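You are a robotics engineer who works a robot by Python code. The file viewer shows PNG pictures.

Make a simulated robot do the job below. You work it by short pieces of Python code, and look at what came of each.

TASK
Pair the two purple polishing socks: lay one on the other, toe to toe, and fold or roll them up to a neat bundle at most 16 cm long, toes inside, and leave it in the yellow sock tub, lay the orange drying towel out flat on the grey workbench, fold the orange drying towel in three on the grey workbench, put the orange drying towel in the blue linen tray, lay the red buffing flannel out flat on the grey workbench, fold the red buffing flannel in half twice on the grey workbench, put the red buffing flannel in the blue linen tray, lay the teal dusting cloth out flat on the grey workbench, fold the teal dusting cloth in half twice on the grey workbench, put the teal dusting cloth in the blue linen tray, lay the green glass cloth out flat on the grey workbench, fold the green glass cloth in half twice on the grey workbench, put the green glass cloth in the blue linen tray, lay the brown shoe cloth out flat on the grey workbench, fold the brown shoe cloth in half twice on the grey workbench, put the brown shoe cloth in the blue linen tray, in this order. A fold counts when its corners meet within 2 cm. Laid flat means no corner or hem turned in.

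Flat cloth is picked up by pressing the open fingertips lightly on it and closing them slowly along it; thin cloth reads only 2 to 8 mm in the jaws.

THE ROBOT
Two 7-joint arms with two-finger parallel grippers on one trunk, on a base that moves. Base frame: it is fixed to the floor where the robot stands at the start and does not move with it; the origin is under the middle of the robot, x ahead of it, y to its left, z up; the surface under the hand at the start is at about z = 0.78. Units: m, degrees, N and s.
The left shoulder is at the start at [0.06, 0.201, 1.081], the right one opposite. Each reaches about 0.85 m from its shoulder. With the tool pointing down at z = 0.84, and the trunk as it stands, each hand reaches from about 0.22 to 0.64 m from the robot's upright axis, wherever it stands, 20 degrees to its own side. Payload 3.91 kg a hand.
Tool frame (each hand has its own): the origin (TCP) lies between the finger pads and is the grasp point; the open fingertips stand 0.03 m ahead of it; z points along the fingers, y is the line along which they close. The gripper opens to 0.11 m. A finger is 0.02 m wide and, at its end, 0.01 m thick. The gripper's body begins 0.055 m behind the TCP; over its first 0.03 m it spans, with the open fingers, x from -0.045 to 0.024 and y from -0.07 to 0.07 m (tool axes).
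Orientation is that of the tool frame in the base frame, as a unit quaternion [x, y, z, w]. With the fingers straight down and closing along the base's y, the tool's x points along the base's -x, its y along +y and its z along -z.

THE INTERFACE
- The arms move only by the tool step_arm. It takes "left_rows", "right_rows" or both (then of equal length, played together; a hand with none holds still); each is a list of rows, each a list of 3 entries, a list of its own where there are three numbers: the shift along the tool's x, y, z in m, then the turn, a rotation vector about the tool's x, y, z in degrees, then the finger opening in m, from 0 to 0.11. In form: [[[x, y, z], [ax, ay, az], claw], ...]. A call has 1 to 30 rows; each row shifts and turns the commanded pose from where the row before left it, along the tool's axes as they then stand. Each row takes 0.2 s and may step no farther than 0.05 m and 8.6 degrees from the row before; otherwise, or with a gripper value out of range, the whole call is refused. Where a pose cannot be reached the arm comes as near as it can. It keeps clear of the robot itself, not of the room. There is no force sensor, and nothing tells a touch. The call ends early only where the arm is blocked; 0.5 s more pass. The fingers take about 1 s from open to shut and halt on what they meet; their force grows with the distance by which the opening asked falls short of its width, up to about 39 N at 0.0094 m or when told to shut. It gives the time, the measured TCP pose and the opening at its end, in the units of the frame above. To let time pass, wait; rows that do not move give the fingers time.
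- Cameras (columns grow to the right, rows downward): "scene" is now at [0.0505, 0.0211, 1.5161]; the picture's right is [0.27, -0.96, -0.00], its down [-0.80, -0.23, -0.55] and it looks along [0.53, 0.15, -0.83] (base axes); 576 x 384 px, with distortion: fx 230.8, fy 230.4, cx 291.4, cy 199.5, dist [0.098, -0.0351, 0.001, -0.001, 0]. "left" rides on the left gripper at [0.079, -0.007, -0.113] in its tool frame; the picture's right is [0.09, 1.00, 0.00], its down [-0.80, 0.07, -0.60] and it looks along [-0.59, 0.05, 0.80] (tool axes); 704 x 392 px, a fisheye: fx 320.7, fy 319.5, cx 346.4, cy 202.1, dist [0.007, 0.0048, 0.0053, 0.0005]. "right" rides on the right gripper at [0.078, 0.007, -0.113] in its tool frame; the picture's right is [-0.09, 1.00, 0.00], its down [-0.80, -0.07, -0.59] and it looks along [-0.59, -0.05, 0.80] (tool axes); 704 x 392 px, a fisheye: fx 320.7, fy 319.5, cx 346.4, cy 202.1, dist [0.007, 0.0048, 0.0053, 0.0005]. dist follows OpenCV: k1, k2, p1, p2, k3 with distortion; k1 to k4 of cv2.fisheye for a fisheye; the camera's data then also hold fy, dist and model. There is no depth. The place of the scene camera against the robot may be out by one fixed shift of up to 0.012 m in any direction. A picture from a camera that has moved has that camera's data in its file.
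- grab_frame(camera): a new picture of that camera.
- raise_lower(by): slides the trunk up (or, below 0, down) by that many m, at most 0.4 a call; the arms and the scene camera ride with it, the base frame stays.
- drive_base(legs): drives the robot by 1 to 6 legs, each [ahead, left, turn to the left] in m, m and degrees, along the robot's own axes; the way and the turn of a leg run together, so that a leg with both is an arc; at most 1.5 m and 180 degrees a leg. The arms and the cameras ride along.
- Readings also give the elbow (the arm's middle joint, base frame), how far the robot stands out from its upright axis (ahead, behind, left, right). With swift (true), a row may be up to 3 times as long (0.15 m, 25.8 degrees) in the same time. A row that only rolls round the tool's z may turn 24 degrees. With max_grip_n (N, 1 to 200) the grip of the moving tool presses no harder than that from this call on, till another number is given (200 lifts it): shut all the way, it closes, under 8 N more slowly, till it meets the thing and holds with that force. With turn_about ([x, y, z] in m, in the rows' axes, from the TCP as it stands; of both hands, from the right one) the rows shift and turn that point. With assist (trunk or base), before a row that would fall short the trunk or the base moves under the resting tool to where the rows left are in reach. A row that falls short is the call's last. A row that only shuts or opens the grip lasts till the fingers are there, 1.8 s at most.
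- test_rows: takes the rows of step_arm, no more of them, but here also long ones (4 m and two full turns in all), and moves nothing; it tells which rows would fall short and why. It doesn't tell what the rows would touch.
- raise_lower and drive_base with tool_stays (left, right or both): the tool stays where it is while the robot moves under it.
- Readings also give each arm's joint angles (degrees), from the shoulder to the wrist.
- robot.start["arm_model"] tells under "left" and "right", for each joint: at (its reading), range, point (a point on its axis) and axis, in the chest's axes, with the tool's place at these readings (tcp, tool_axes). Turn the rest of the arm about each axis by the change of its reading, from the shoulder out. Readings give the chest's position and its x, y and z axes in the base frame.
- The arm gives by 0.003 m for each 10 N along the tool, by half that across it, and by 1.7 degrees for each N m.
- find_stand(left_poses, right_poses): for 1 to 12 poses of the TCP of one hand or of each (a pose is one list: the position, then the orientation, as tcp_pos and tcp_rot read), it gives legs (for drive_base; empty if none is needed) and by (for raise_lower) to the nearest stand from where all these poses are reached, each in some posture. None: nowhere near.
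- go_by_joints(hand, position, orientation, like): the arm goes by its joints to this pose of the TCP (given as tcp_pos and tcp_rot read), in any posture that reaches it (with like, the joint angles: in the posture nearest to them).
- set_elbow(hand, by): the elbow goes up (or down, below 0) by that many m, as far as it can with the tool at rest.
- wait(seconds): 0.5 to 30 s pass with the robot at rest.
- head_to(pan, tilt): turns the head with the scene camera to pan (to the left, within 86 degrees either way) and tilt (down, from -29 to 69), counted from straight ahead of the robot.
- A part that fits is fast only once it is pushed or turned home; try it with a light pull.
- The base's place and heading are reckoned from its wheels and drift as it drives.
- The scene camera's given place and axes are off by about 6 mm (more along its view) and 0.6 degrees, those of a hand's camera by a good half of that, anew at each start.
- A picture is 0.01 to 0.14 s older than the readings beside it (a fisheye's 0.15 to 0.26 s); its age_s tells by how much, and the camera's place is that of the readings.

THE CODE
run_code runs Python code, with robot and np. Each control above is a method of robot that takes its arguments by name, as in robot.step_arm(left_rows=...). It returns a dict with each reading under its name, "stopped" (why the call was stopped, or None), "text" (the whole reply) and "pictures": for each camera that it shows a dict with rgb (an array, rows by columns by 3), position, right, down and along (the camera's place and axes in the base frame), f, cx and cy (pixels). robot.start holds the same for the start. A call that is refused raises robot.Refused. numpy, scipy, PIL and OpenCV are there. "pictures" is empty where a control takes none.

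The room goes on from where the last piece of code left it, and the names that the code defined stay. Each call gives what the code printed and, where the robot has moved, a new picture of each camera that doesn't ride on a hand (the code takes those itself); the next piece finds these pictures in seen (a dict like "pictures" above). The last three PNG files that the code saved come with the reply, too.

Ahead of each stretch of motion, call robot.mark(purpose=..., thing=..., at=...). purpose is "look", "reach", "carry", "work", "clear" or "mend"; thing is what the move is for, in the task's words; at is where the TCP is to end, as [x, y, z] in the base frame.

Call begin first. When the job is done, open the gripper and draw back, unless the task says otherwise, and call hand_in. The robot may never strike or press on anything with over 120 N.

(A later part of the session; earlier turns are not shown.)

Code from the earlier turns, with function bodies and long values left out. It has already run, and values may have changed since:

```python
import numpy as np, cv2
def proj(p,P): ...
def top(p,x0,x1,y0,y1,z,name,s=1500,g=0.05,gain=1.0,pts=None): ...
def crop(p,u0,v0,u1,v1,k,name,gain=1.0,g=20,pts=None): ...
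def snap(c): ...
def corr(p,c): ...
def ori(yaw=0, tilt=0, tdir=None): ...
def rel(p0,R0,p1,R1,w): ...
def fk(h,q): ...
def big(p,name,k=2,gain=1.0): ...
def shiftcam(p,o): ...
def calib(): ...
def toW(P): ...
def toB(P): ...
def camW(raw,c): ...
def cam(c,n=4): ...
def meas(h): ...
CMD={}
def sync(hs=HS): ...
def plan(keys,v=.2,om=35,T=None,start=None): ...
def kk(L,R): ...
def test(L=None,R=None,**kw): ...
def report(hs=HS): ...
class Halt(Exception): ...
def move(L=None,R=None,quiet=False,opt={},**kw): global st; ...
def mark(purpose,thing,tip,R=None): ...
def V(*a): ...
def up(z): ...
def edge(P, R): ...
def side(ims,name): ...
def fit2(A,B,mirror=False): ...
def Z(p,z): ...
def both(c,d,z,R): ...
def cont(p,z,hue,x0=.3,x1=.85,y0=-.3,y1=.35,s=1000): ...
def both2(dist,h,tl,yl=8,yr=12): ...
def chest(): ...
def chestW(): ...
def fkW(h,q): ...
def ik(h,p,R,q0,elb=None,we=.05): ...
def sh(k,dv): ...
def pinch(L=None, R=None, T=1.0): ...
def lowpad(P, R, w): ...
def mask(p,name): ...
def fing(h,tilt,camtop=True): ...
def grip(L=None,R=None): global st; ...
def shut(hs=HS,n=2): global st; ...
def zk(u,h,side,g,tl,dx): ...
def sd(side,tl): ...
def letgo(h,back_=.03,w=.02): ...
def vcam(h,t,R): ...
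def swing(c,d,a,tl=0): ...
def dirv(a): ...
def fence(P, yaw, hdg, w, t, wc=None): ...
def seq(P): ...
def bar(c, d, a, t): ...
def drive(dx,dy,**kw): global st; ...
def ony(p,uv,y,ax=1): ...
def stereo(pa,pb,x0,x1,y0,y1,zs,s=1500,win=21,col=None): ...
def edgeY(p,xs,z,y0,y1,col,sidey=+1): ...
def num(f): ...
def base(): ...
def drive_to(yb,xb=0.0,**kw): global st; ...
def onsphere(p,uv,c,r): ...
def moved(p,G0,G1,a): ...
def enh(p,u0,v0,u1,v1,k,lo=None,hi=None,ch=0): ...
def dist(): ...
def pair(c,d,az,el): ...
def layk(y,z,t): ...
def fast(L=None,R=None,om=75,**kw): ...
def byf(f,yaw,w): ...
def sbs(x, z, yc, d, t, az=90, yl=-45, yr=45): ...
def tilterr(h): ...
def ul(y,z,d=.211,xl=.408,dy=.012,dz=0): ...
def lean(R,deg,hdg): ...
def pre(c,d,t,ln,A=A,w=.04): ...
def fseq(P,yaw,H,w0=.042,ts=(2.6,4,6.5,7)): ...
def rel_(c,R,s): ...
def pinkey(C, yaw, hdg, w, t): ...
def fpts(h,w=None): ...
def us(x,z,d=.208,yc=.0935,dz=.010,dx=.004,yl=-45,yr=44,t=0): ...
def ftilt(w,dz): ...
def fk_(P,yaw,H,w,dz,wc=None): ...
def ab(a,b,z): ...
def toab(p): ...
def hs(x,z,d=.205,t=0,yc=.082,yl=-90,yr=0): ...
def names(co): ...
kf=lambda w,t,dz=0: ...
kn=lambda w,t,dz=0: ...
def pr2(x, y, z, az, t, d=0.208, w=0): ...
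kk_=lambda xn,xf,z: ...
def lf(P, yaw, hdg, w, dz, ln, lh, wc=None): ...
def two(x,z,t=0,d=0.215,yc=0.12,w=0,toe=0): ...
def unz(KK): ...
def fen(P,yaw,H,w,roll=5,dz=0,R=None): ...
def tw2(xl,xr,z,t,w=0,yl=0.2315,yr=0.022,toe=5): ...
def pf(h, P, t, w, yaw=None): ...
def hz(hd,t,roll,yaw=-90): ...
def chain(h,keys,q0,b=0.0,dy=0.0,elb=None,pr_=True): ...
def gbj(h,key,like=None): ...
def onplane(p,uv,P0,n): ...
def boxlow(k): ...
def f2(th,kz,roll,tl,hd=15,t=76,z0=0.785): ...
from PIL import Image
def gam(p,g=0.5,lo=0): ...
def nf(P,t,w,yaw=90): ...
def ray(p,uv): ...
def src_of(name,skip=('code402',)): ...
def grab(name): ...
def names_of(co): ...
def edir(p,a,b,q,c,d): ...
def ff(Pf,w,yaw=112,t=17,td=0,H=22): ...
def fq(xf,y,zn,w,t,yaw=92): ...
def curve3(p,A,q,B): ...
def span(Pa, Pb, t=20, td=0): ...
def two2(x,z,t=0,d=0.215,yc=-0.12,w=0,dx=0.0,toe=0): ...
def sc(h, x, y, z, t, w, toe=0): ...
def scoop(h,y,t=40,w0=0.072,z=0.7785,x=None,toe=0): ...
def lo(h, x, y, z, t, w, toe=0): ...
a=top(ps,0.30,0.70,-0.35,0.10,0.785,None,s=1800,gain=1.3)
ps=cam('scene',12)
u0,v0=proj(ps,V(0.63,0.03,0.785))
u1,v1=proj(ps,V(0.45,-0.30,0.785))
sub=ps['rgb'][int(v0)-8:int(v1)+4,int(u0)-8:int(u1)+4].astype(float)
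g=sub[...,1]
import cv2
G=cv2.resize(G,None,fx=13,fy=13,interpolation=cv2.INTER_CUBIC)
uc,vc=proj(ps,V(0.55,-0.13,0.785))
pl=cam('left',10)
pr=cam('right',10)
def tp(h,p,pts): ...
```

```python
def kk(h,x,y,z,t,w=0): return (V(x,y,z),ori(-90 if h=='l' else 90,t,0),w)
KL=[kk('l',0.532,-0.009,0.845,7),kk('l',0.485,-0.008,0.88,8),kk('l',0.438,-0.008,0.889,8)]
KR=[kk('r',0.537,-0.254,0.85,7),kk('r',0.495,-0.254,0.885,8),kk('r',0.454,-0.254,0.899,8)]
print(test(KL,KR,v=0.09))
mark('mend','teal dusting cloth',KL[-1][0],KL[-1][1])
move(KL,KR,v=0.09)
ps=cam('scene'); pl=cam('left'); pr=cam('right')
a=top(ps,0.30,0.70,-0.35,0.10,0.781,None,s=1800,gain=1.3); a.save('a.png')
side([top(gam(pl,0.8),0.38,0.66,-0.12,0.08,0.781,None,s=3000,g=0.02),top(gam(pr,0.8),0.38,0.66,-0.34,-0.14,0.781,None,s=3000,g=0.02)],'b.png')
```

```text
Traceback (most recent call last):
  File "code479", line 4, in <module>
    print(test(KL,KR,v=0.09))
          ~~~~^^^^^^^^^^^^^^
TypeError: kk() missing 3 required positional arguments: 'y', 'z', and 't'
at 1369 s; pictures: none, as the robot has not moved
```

```python
import linecache,re,gc,types
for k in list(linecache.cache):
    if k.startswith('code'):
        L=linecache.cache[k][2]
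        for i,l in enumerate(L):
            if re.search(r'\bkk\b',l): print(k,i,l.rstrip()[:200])
import dis
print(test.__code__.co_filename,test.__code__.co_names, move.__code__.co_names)
dis.dis(test)
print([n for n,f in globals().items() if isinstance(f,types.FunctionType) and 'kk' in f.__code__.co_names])
print([ (f.__code__.co_filename) for f in gc.get_objects() if isinstance(f,types.FunctionType) and f.__name__=='kk'])
```

```text
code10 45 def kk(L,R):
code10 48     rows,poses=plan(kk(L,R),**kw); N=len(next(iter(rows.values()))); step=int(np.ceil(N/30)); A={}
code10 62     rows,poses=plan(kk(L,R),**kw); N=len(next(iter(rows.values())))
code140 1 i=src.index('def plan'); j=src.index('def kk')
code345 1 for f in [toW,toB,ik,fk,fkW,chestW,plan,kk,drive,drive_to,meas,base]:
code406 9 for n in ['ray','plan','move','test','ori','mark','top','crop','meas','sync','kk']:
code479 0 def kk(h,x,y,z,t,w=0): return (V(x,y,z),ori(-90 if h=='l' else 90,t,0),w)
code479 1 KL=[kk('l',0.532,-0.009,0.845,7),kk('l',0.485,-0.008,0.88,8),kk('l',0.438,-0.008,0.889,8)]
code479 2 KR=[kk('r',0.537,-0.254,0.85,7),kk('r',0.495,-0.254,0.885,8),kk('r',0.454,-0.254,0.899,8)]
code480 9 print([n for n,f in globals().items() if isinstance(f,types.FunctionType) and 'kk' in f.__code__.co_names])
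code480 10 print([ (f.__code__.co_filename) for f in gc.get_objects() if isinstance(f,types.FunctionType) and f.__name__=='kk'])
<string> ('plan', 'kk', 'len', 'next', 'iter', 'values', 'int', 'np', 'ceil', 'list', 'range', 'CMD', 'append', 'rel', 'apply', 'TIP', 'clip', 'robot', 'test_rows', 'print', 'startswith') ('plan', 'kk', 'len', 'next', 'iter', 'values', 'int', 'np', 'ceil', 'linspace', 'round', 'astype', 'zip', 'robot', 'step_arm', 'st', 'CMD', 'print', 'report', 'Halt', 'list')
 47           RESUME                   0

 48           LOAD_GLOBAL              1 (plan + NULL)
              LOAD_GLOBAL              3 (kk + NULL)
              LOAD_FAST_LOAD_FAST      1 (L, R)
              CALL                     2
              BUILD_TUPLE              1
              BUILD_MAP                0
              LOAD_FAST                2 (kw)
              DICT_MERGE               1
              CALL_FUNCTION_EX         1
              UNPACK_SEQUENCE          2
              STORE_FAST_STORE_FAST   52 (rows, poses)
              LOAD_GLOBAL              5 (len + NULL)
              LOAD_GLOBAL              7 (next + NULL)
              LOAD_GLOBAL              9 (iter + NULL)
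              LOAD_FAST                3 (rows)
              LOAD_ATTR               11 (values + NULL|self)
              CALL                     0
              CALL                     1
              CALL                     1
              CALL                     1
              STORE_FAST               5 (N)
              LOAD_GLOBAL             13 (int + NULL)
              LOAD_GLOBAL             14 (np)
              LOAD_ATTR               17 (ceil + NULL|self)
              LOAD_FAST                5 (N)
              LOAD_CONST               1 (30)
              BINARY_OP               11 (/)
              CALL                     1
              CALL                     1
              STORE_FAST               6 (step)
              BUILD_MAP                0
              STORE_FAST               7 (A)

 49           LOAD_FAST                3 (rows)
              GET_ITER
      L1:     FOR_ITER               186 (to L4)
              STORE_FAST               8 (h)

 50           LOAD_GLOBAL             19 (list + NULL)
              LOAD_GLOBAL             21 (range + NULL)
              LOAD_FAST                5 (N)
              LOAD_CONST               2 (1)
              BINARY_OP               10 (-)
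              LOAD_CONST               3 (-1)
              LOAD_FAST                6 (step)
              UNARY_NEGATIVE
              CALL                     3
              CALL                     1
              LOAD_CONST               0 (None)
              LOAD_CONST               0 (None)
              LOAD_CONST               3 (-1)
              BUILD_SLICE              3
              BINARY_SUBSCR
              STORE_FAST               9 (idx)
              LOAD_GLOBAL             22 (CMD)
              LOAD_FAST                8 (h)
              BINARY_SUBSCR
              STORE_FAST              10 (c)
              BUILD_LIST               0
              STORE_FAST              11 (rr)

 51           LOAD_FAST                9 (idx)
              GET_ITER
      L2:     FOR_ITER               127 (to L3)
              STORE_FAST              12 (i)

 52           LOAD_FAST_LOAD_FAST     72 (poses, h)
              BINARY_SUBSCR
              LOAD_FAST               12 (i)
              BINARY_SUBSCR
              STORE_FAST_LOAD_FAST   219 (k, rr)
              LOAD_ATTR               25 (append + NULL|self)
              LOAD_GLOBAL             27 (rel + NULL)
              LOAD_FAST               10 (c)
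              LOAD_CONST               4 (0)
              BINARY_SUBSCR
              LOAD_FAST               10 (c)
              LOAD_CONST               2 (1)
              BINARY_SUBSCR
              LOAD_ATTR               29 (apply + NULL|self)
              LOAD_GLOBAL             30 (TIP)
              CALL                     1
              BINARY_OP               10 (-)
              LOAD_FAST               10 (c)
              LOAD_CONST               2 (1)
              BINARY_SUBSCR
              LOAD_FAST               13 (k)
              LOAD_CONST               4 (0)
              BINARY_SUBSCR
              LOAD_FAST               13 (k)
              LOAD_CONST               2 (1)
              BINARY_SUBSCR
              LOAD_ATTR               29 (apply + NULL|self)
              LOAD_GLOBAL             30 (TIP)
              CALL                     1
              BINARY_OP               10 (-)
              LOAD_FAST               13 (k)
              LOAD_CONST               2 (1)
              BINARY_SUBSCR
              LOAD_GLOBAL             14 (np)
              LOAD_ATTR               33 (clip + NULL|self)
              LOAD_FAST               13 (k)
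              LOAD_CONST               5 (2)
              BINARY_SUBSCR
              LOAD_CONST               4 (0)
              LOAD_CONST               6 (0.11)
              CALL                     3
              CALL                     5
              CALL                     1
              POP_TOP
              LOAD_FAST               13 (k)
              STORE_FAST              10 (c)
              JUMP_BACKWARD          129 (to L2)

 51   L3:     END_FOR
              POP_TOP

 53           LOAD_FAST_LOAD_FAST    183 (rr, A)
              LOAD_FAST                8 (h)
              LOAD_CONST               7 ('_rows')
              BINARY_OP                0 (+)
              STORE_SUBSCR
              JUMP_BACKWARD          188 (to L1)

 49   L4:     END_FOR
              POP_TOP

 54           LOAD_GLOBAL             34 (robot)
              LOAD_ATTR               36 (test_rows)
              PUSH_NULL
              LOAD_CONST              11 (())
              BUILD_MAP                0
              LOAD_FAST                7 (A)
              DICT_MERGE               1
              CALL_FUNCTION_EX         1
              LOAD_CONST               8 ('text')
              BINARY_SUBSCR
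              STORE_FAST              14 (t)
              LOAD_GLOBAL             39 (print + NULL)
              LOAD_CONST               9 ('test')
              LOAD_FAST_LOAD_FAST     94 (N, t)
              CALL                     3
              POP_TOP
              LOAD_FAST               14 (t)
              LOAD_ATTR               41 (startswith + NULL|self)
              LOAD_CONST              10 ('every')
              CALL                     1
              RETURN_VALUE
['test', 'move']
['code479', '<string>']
at 1369 s; pictures: none, as the robot has not moved
```

```python
L_=linecache.cache['code10'][2]
print(''.join(L_))
old=[f for f in gc.get_objects() if isinstance(f,types.FunctionType) and f.__name__=='kk' and f.__code__.co_filename=='<string>'][0]
kk=old
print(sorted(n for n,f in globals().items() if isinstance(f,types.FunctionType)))
```

```text
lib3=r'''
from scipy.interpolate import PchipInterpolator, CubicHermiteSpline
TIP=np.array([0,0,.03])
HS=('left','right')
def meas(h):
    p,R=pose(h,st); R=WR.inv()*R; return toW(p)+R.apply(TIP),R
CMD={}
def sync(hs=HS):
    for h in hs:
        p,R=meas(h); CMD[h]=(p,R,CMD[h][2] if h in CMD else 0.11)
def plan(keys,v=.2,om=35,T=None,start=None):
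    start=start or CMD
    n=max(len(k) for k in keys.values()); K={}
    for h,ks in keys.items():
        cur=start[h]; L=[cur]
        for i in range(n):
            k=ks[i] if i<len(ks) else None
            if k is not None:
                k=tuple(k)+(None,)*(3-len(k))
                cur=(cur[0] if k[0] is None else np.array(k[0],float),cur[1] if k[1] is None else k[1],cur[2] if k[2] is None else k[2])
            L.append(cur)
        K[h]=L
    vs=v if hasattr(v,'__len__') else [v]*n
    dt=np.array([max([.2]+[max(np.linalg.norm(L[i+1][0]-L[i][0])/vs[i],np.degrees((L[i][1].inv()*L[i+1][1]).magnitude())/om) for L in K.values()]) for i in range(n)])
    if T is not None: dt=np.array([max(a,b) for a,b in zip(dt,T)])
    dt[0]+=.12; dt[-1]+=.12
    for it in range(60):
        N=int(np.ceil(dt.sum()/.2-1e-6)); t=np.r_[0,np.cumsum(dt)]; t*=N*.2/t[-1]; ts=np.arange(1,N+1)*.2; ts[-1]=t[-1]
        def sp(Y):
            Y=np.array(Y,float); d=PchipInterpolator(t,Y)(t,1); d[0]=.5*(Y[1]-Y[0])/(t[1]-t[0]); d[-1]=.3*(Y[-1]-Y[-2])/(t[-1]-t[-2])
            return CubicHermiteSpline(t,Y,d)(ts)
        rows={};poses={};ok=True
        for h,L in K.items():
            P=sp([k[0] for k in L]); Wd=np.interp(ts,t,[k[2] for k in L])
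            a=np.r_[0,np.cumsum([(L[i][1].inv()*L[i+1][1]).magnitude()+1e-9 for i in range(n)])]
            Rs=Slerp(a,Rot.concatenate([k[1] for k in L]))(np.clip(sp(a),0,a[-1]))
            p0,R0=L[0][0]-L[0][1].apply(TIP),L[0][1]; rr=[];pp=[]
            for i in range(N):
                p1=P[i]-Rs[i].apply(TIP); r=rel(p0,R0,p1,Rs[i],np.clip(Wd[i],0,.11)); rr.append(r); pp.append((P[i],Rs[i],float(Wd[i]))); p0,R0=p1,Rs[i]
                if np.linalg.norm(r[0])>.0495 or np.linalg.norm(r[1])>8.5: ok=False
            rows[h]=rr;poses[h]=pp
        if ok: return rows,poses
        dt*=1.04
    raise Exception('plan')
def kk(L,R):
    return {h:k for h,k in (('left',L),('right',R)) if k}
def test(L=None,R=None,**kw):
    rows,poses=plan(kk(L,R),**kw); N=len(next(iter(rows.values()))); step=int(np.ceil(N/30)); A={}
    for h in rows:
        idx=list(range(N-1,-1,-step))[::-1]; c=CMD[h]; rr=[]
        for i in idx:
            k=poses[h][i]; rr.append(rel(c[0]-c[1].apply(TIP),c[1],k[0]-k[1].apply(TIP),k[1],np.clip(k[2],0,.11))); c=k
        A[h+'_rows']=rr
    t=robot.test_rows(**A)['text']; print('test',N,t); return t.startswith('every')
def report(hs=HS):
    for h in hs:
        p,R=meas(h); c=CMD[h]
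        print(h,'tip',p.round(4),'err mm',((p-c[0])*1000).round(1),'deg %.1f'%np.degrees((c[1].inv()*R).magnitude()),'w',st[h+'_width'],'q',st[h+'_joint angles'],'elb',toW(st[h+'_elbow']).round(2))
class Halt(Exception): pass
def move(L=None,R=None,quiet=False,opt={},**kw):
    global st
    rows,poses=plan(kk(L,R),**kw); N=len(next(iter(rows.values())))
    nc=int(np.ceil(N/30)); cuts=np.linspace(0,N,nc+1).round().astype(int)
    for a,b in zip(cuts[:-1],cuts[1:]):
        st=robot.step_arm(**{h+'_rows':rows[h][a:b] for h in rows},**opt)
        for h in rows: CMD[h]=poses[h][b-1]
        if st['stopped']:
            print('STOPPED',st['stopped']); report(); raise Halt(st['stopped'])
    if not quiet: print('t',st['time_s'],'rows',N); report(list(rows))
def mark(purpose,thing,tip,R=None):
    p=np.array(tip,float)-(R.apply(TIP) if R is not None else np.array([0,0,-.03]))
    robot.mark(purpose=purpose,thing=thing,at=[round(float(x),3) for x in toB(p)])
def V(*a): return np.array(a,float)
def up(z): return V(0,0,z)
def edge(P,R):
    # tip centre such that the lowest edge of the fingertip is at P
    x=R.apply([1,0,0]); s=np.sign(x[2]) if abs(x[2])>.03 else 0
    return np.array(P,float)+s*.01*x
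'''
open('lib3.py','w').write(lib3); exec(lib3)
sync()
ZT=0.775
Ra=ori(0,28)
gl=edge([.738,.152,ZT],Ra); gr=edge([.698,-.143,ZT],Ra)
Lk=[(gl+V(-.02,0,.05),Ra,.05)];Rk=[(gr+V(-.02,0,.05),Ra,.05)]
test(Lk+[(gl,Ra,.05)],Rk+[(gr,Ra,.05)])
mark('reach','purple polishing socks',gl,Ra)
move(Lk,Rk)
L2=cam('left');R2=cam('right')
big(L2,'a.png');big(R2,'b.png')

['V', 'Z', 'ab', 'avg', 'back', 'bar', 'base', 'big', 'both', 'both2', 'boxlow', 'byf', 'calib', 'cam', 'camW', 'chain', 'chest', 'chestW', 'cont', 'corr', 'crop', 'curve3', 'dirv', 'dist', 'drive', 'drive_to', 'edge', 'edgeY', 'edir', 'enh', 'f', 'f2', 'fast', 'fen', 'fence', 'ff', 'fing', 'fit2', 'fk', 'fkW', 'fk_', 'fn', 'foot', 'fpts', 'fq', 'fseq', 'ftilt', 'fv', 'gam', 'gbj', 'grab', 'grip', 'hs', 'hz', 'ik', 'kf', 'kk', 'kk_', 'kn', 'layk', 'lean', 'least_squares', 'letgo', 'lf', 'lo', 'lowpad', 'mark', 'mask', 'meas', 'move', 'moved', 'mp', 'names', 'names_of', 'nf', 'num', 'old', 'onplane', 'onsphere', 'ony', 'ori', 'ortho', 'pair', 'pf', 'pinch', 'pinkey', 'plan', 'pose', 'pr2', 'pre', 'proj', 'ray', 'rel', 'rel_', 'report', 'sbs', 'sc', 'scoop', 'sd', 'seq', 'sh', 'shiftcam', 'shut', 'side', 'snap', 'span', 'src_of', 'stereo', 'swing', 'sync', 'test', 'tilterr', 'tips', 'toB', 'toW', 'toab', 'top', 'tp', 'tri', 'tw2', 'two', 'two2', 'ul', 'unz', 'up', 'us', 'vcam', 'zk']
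at 1369 s; pictures: none, as the robot has not moved
```

```python
def kv(h,x,y,z,t,w=0): return (V(x,y,z),ori(-90 if h=='l' else 90,t,0),w)
KL=[kv('l',0.532,-0.009,0.845,7),kv('l',0.485,-0.008,0.88,8),kv('l',0.438,-0.008,0.889,8)]
KR=[kv('r',0.537,-0.254,0.85,7),kv('r',0.495,-0.254,0.885,8),kv('r',0.454,-0.254,0.899,8)]
assert test(KL,KR,v=0.09)
mark('mend','teal dusting cloth',KL[-1][0],KL[-1][1])
move(KL,KR,v=0.09)
ps=cam('scene'); pl=cam('left'); pr=cam('right')
a=top(ps,0.30,0.70,-0.35,0.10,0.781,None,s=1800,gain=1.3); a.save('a.png')
side([top(gam(pl,0.8),0.38,0.66,-0.12,0.08,0.781,None,s=3000,g=0.02),top(gam(pr,0.8),0.38,0.66,-0.34,-0.14,0.781,None,s=3000,g=0.02)],'b.png')
```

```text
test 11 every row is in reach
t 1371.6 rows 11
left tip [ 0.4369 -0.006   0.8886] err mm [-1.1  2.  -0.4] deg 0.3 w 0.0022 q [-25.0, 45.6, -18.1, 93.6, -13.5, 39.3, -68.7] elb [0.19 0.06 1.34]
right tip [ 0.4543 -0.2521  0.8995] err mm [0.3 1.9 0.5] deg 0.1 w 0.0015 q [15.6, 50.9, 40.6, 90.6, -62.6, 61.8, -39.9] elb [ 0.22 -0.46  1.26]
at 1372 s; pictures: scene, a.png, b.png
```

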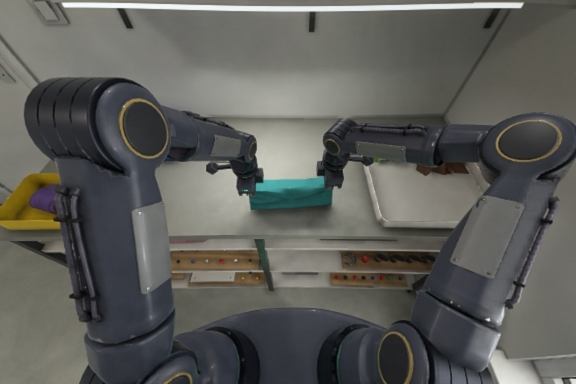

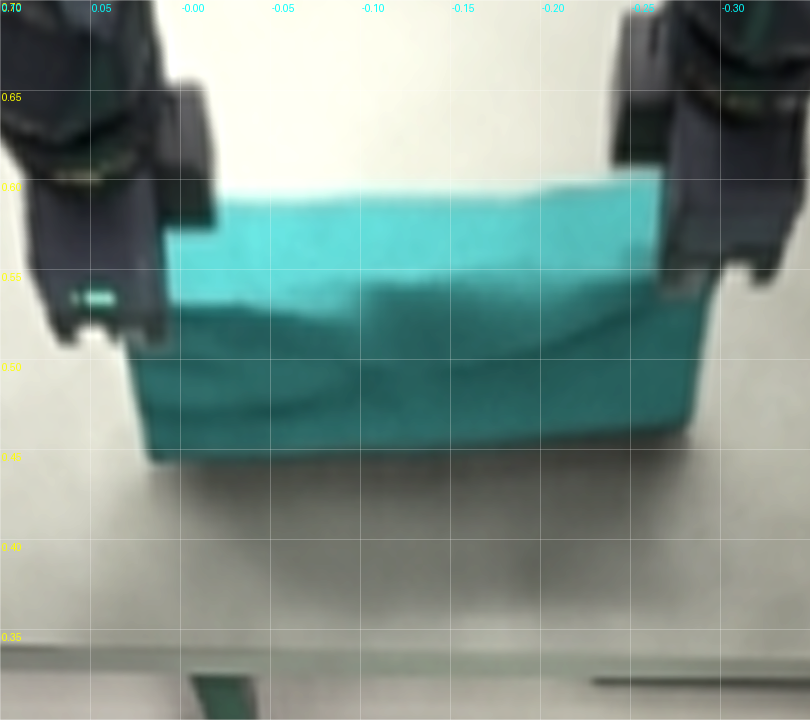

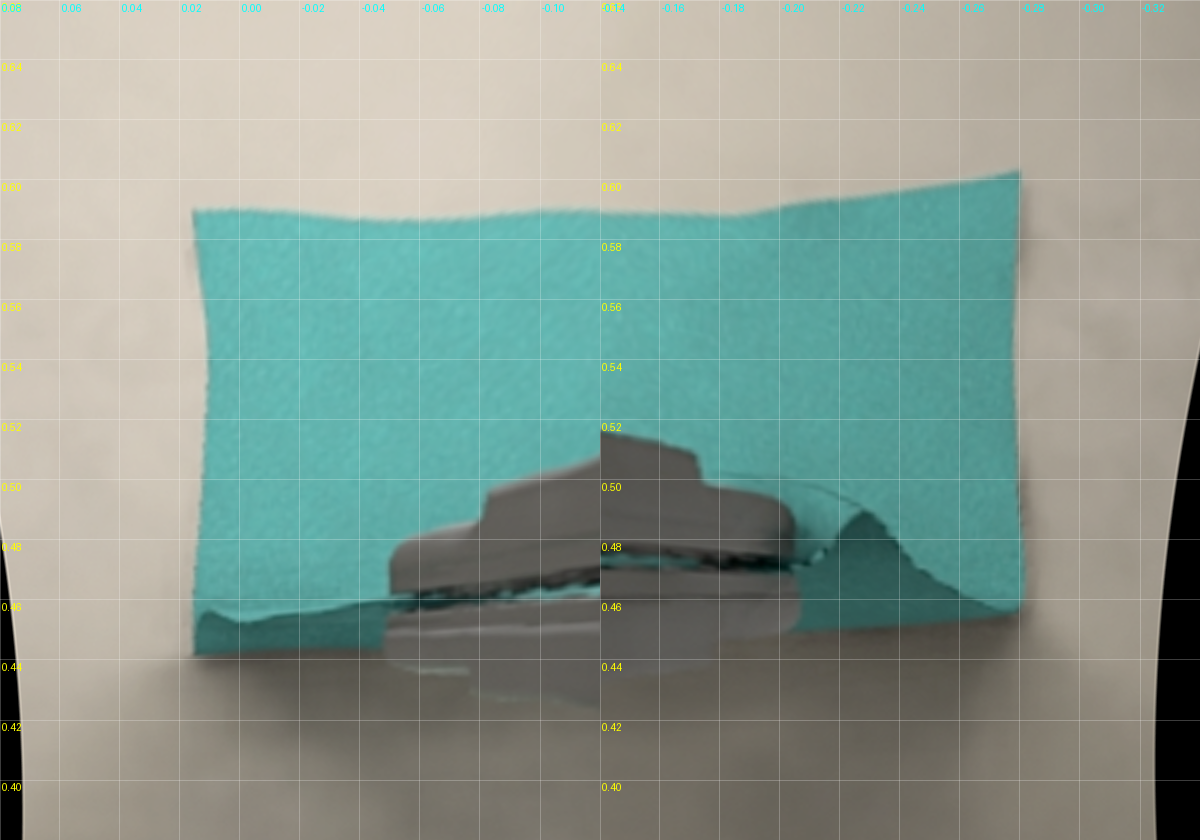

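```python
KL=[kv('l',0.487,-0.009,0.858,6),kv('l',0.525,-0.009,0.82,3),kv('l',0.551,-0.009,0.791,0)]
KR=[kv('r',0.505,-0.255,0.866,6),kv('r',0.548,-0.256,0.823,3),kv('r',0.576,-0.257,0.791,1)]
assert test(KL,KR,v=0.08)
mark('work','teal dusting cloth',KL[-1][0],KL[-1][1])
move(KL,KR,v=0.08)
ps=cam('scene'); pl=cam('left'); pr=cam('right')
a=top(ps,0.30,0.70,-0.35,0.10,0.783,None,s=1800,gain=1.3); a.save('a.png')
side([top(gam(pl,0.8),0.38,0.66,-0.12,0.08,0.782,None,s=3000,g=0.02),top(gam(pr,0.8),0.38,0.66,-0.34,-0.14,0.782,None,s=3000,g=0.02)],'b.png')
```

```text
test 12 every row is in reach
t 1374.7 rows 12
left tip [ 0.552  -0.0064  0.7913] err mm [1.  2.6 0.3] deg 0.5 w 0.0022 q [-11.4, 73.9, -12.1, 50.6, -10.1, 58.4, -77.0] elb [0.28 0.05 1.19]
right tip [ 0.5758 -0.254   0.7938] err mm [-0.2  3.   2.8] deg 0.2 w 0.0016 q [7.8, 80.0, 37.0, 42.7, -60.6, 72.6, -64.1] elb [ 0.3  -0.39  1.12]
at 1375 s; pictures: scene, a.png, b.png
```

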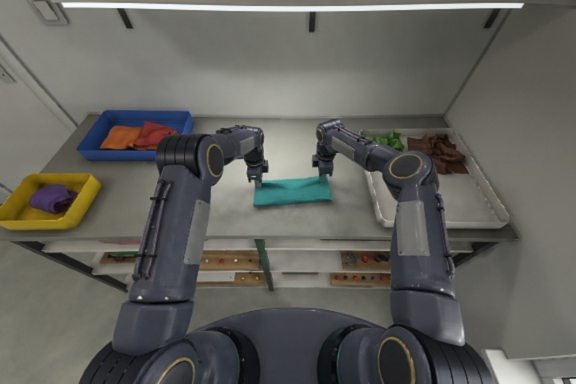

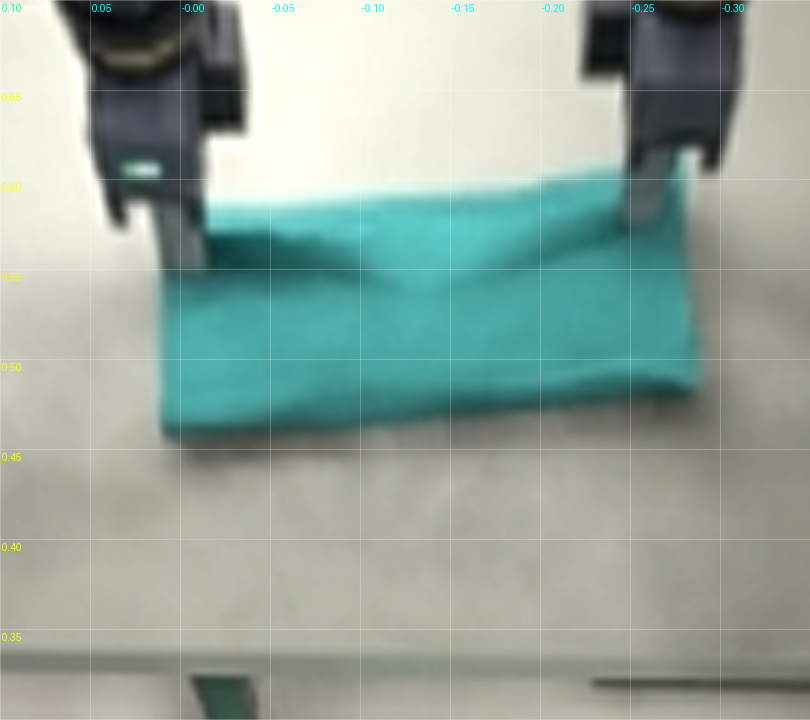

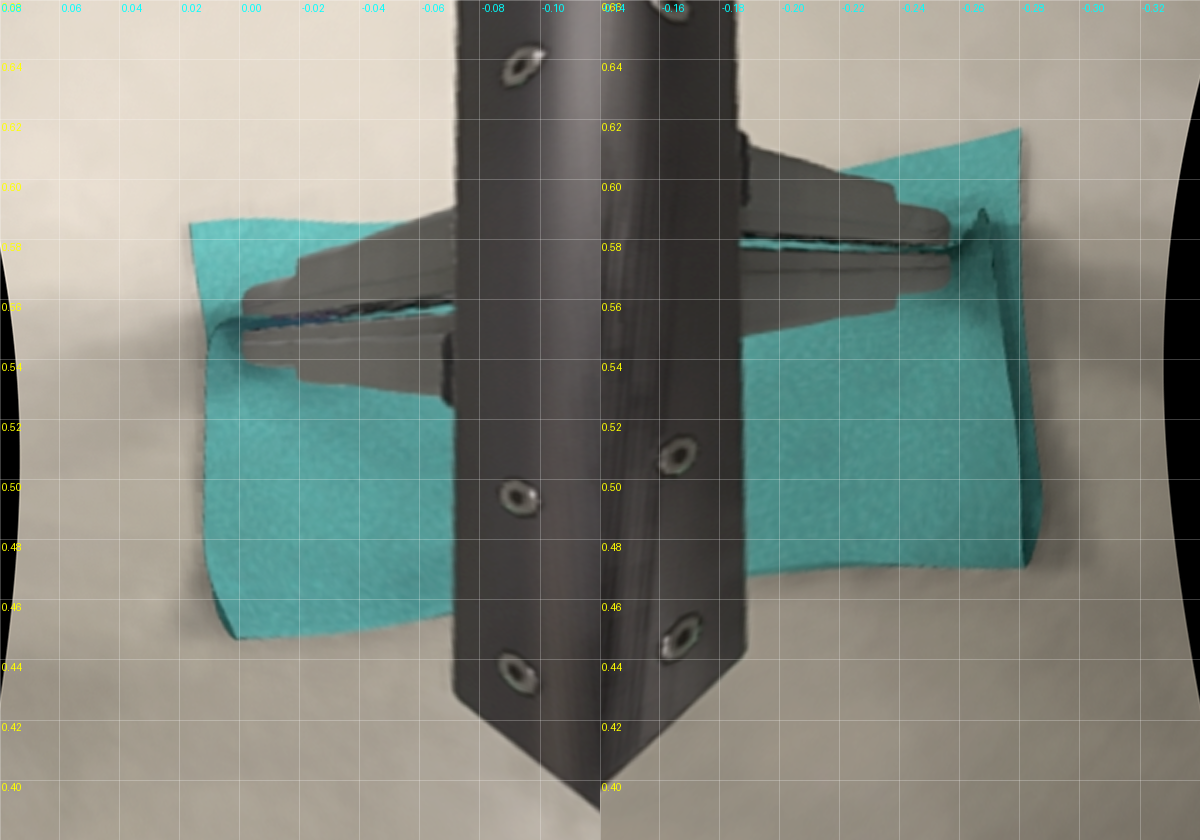

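```python
KL=[kv('l',0.566,-0.009,0.793,1,0.028),kv('l',0.580,-0.009,0.797,3,0.052),kv('l',0.597,-0.008,0.812,7,0.052),kv('l',0.60,0.0,0.85,12,0.05)]
KR=[kv('r',0.592,-0.257,0.793,4,0.028),kv('r',0.607,-0.257,0.796,7,0.05),kv('r',0.622,-0.257,0.810,11,0.05),kv('r',0.62,-0.262,0.85,15,0.05)]
assert test(KL,KR,v=0.06,T=[.5,.5,.4,.4])
mark('clear','teal dusting cloth',KL[-1][0],KL[-1][1])
move(KL,KR,v=0.06,T=[.5,.5,.4,.4])
ps=cam('scene'); pl=cam('left'); pr=cam('right')
a=top(ps,0.30,0.70,-0.35,0.10,0.783,None,s=1800,gain=1.3); a.save('a.png')
side([top(gam(pl,0.8),0.42,0.66,-0.12,0.08,0.782,None,s=3000,g=0.02),top(gam(pr,0.8),0.42,0.66,-0.34,-0.14,0.782,None,s=3000,g=0.02)],'b.png')
```

```text
test 12 every row is in reach
t 1378.5 rows 12
left tip [0.6004 0.0021 0.8511] err mm [0.4 2.1 1.1] deg 0.3 w 0.0497 q [-12.8, 67.9, -12.9, 51.8, -12.0, 51.6, -76.6] elb [0.27 0.06 1.22]
right tip [ 0.6195 -0.2607  0.8506] err mm [-0.5  1.3  0.6] deg 0.4 w 0.05 q [8.4, 72.4, 36.8, 50.0, -65.5, 62.2, -59.3] elb [ 0.29 -0.4   1.16]
at 1378 s; pictures: scene, a.png, b.png
```

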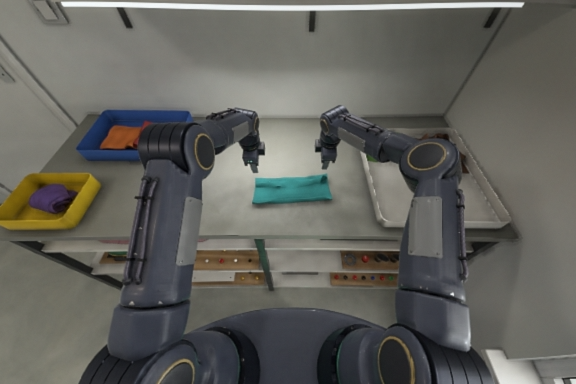

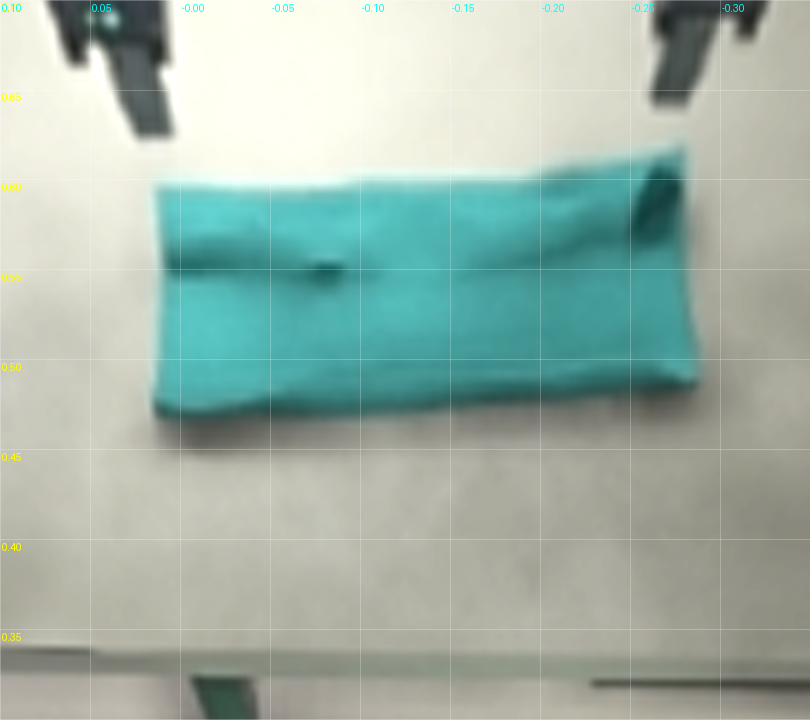

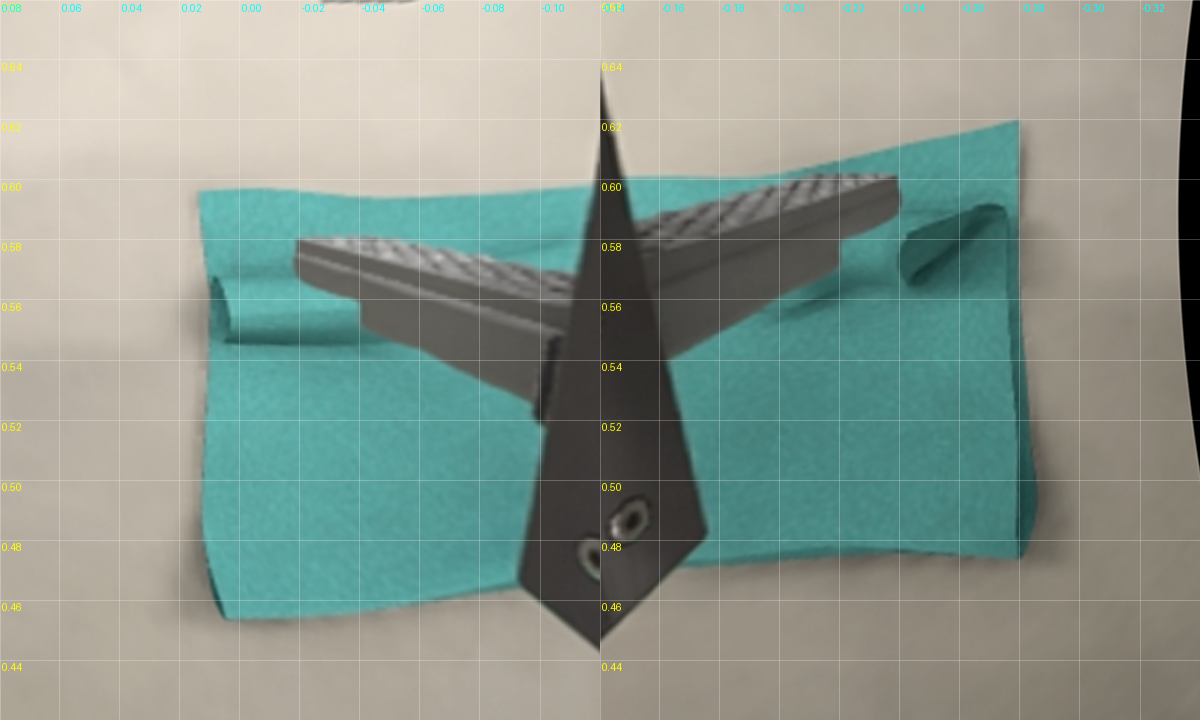

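```python
pl=cam('left',10); pr=cam('right',10)
u,v=proj(pl,V(0.565,-0.01,0.785)); print(u,v)
crop(gam(pl,0.8),int(u)-70,int(v)-50,int(u)+70,int(v)+70,8,'a.png',g=0,gain=1.1)
u,v=proj(pr,V(0.585,-0.255,0.785)); print(u,v)
crop(gam(pr,0.8),int(u)-70,int(v)-50,int(u)+70,int(v)+70,8,'b.png',g=0,gain=1.4)
```

```text
275.38484542228116 132.89277420146874
423.54433856240985 116.83039747332452
at 1378 s; pictures: a.png, b.png
```

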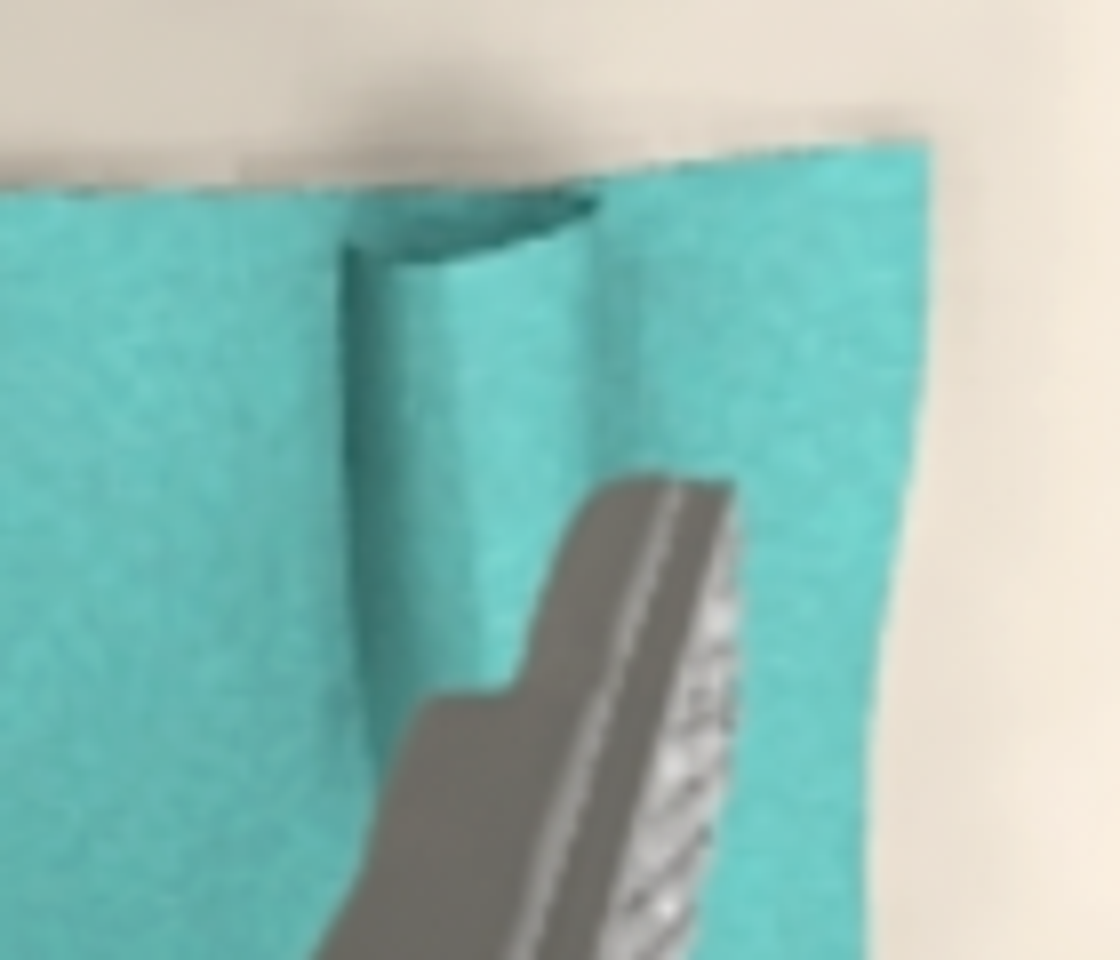

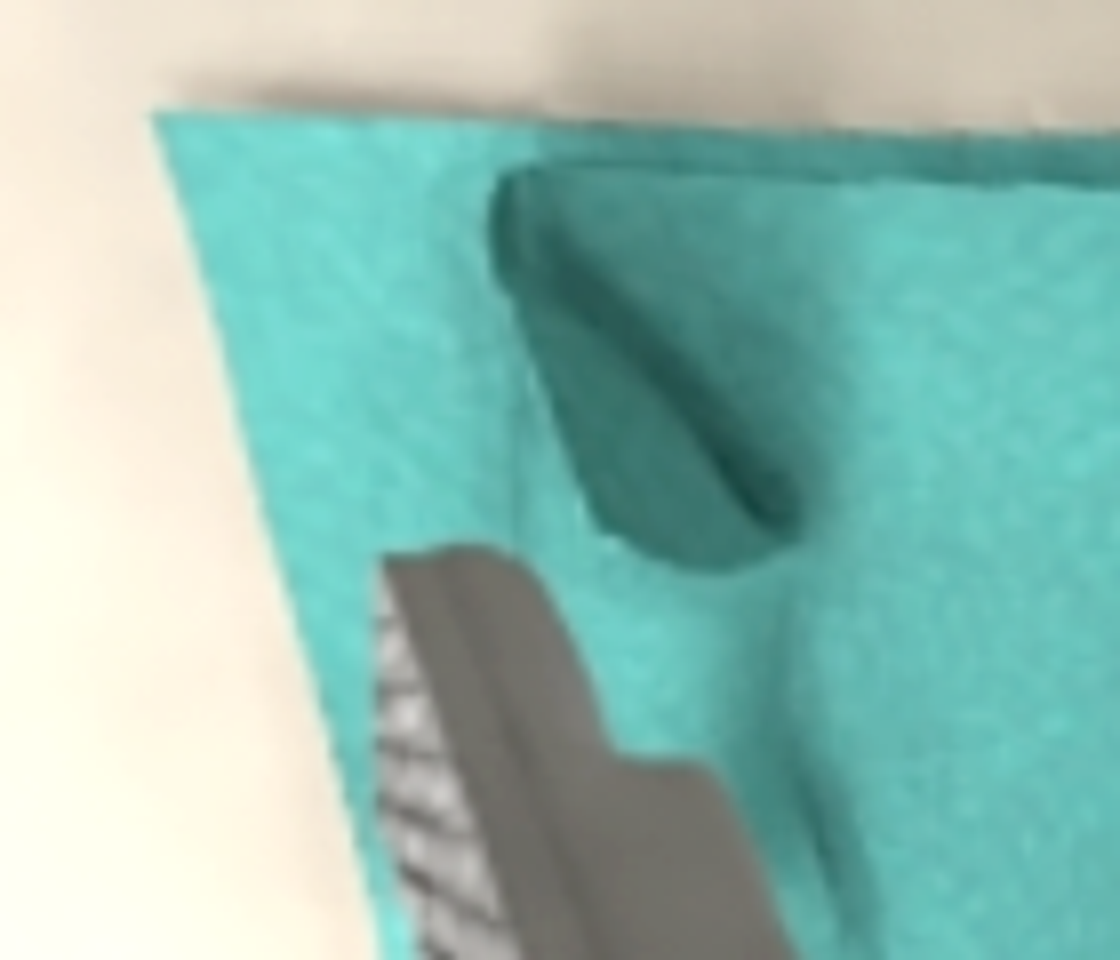

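```python
KL=[kv('l',0.570,-0.002,0.822,5,0.046),kv('l',0.557,-0.004,0.793,1,0.044)]
KR=[kv('r',0.595,-0.260,0.825,7,0.052),kv('r',0.579,-0.260,0.793,2,0.052)]
assert test(KL,KR,v=0.08)
mark('mend','teal dusting cloth',KL[-1][0],KL[-1][1])
move(KL,KR,v=0.08)
pl=cam('left'); pr=cam('right')
crop(gam(pl,0.8),250,60,450,220,6,'a.png',g=0,gain=1.1); crop(gam(pr,0.8),250,60,450,220,6,'b.png',g=0,gain=1.4)
```

```text
test 7 every row is in reach
t 1380.7 rows 7
left tip [ 0.5572 -0.0017  0.7937] err mm [0.2 2.3 0.7] deg 0.4 w 0.044 q [-11.2, 74.1, -12.9, 49.7, -9.2, 58.4, -78.0] elb [0.29 0.05 1.19]
right tip [ 0.5786 -0.2591  0.794 ] err mm [-0.4  0.9  1. ] deg 0.5 w 0.0519 q [8.6, 79.0, 36.2, 44.8, -60.6, 70.4, -63.6] elb [ 0.3  -0.39  1.12]
at 1381 s; pictures: scene, a.png, b.png
```

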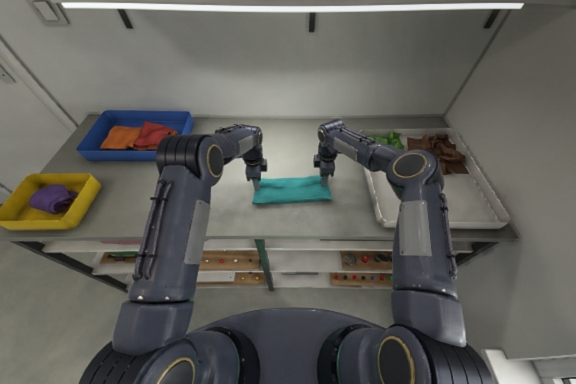

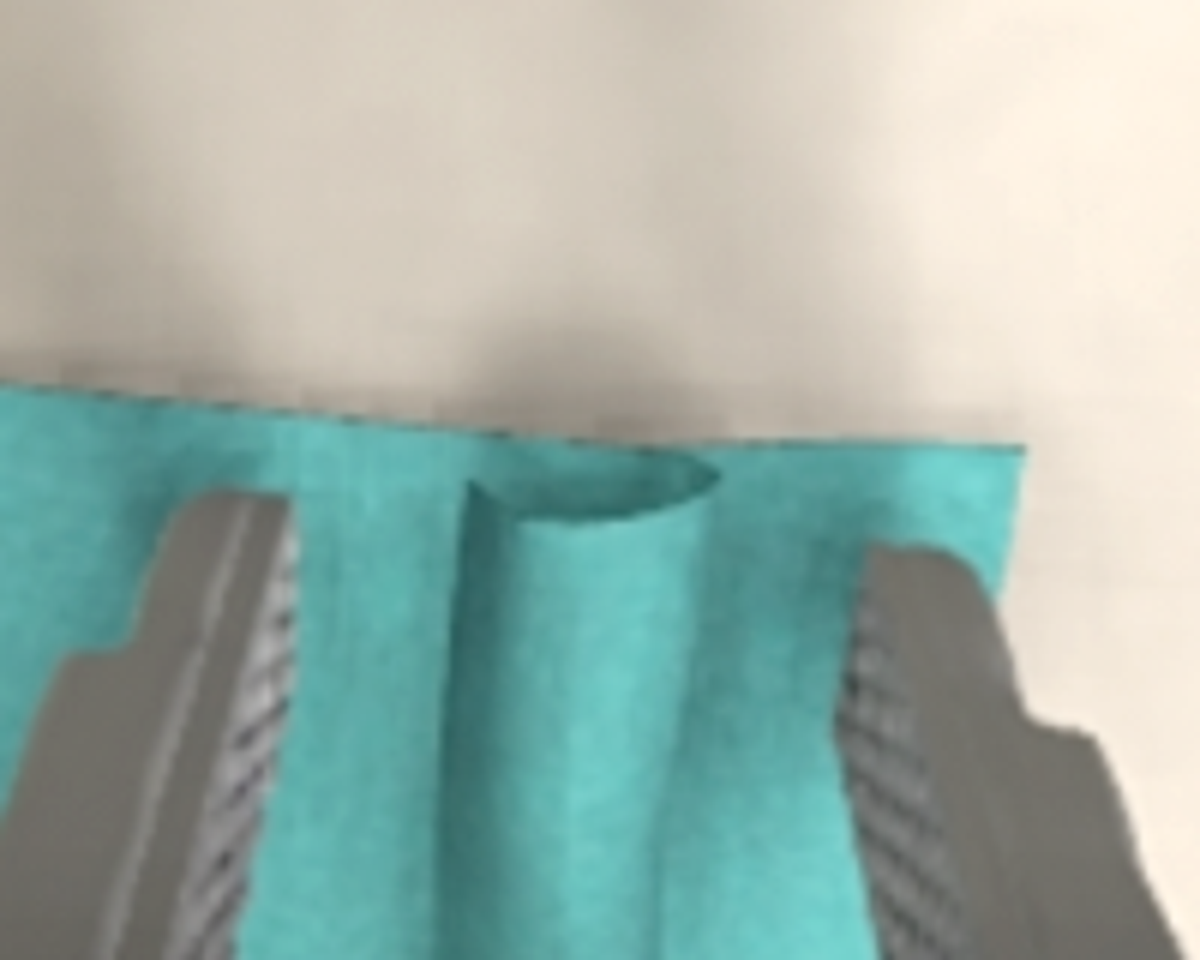

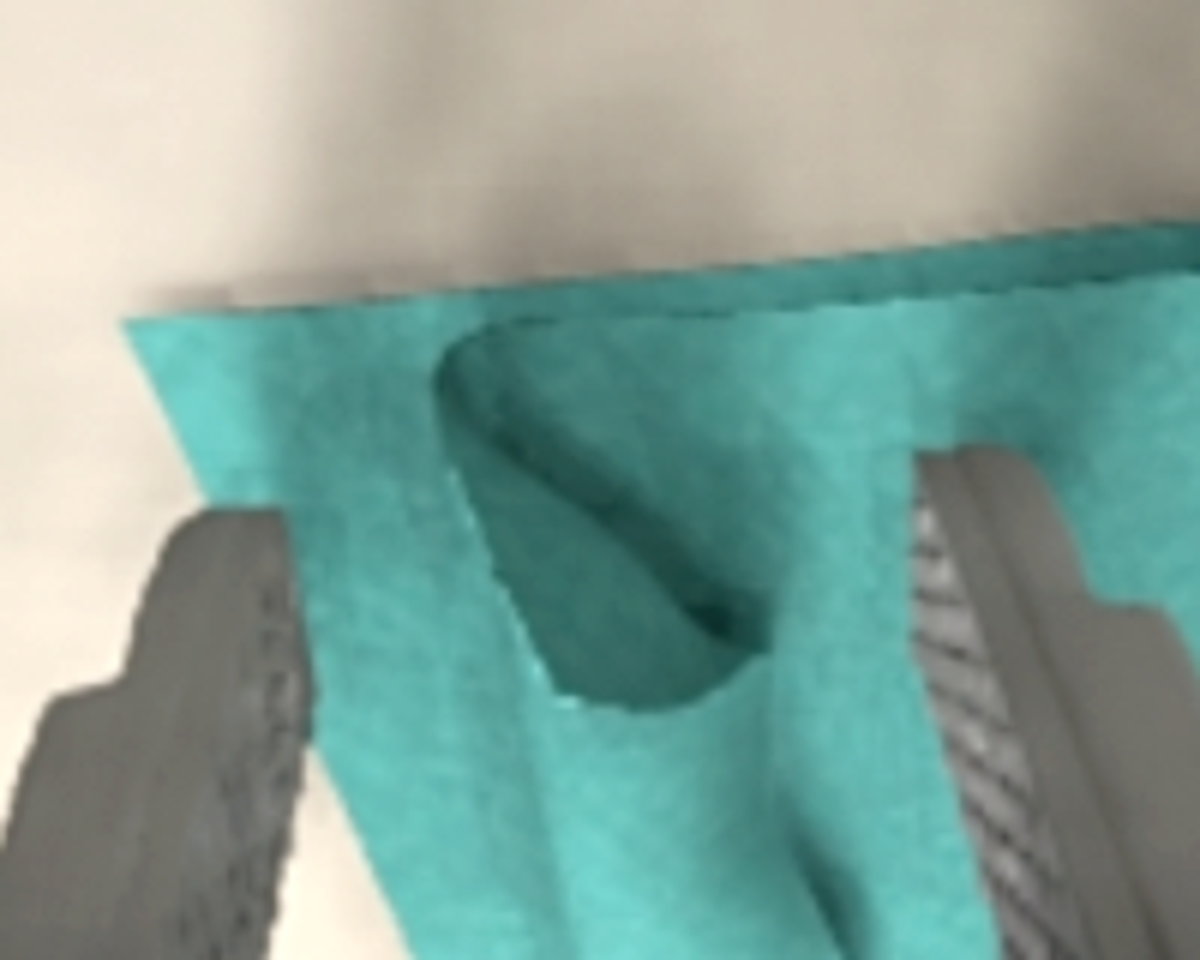

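```python
KL=[kv('l',0.557,-0.004,0.7845,1,0.042),kv('l',0.560,-0.004,0.7845,1,0.02),kv('l',0.562,-0.004,0.7845,1,0.0),None]
KR=[kv('r',0.579,-0.260,0.7838,2,0.05),kv('r',0.586,-0.260,0.7838,2,0.024),kv('r',0.590,-0.260,0.7838,2,0.0),None]
assert test(KL,KR,v=0.05,T=[.3,.6,.6,.4])
mark('mend','teal dusting cloth',KL[2][0],KL[2][1])
move(KL,KR,v=0.05,T=[.3,.6,.6,.4])
KL=[kv('l',0.561,-0.004,0.810,2,0.0)]; KR=[kv('r',0.584,-0.260,0.810,2,0.0)]
move(KL,KR,v=0.05)
ps=cam('scene'); pl=cam('left'); pr=cam('right')
a=top(ps,0.40,0.70,-0.35,0.10,0.783,None,s=2200,gain=1.3); a.save('c.png')
crop(gam(pl,0.8),220,50,450,220,5,'a.png',g=0,gain=1.1); crop(gam(pr,0.8),250,50,480,220,5,'b.png',g=0,gain=1.4)
```

```text
test 11 every row is in reach
t 1388.2 rows 11
left tip [ 0.5612 -0.0022  0.7841] err mm [-0.8  1.8 -0.4] deg 0.4 w 0.0021 q [-10.7, 75.7, -12.8, 47.6, -9.2, 58.7, -78.1] elb [0.29 0.05 1.18]
right tip [ 0.5898 -0.2584  0.7849] err mm [-0.2  1.6  1.1] deg 0.2 w 0.0018 q [7.1, 82.3, 35.9, 38.1, -60.1, 71.7, -66.7] elb [ 0.3  -0.38  1.11]
t 1389.5 rows 4
left tip [0.561  0.0006 0.8109] err mm [0.  4.6 0.9] deg 0.3 w 0.0021 q [-11.8, 72.2, -12.8, 50.4, -9.6, 58.8, -77.8] elb [0.28 0.05 1.2 ]
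right tip [ 0.5834 -0.2594  0.8099] err mm [-0.6  0.6 -0.1] deg 0.2 w 0.0018 q [7.8, 78.7, 37.8, 42.3, -61.0, 73.3, -64.6] elb [ 0.3  -0.39  1.13]
at 1389 s; pictures: scene, c.png, a.png, b.png
```

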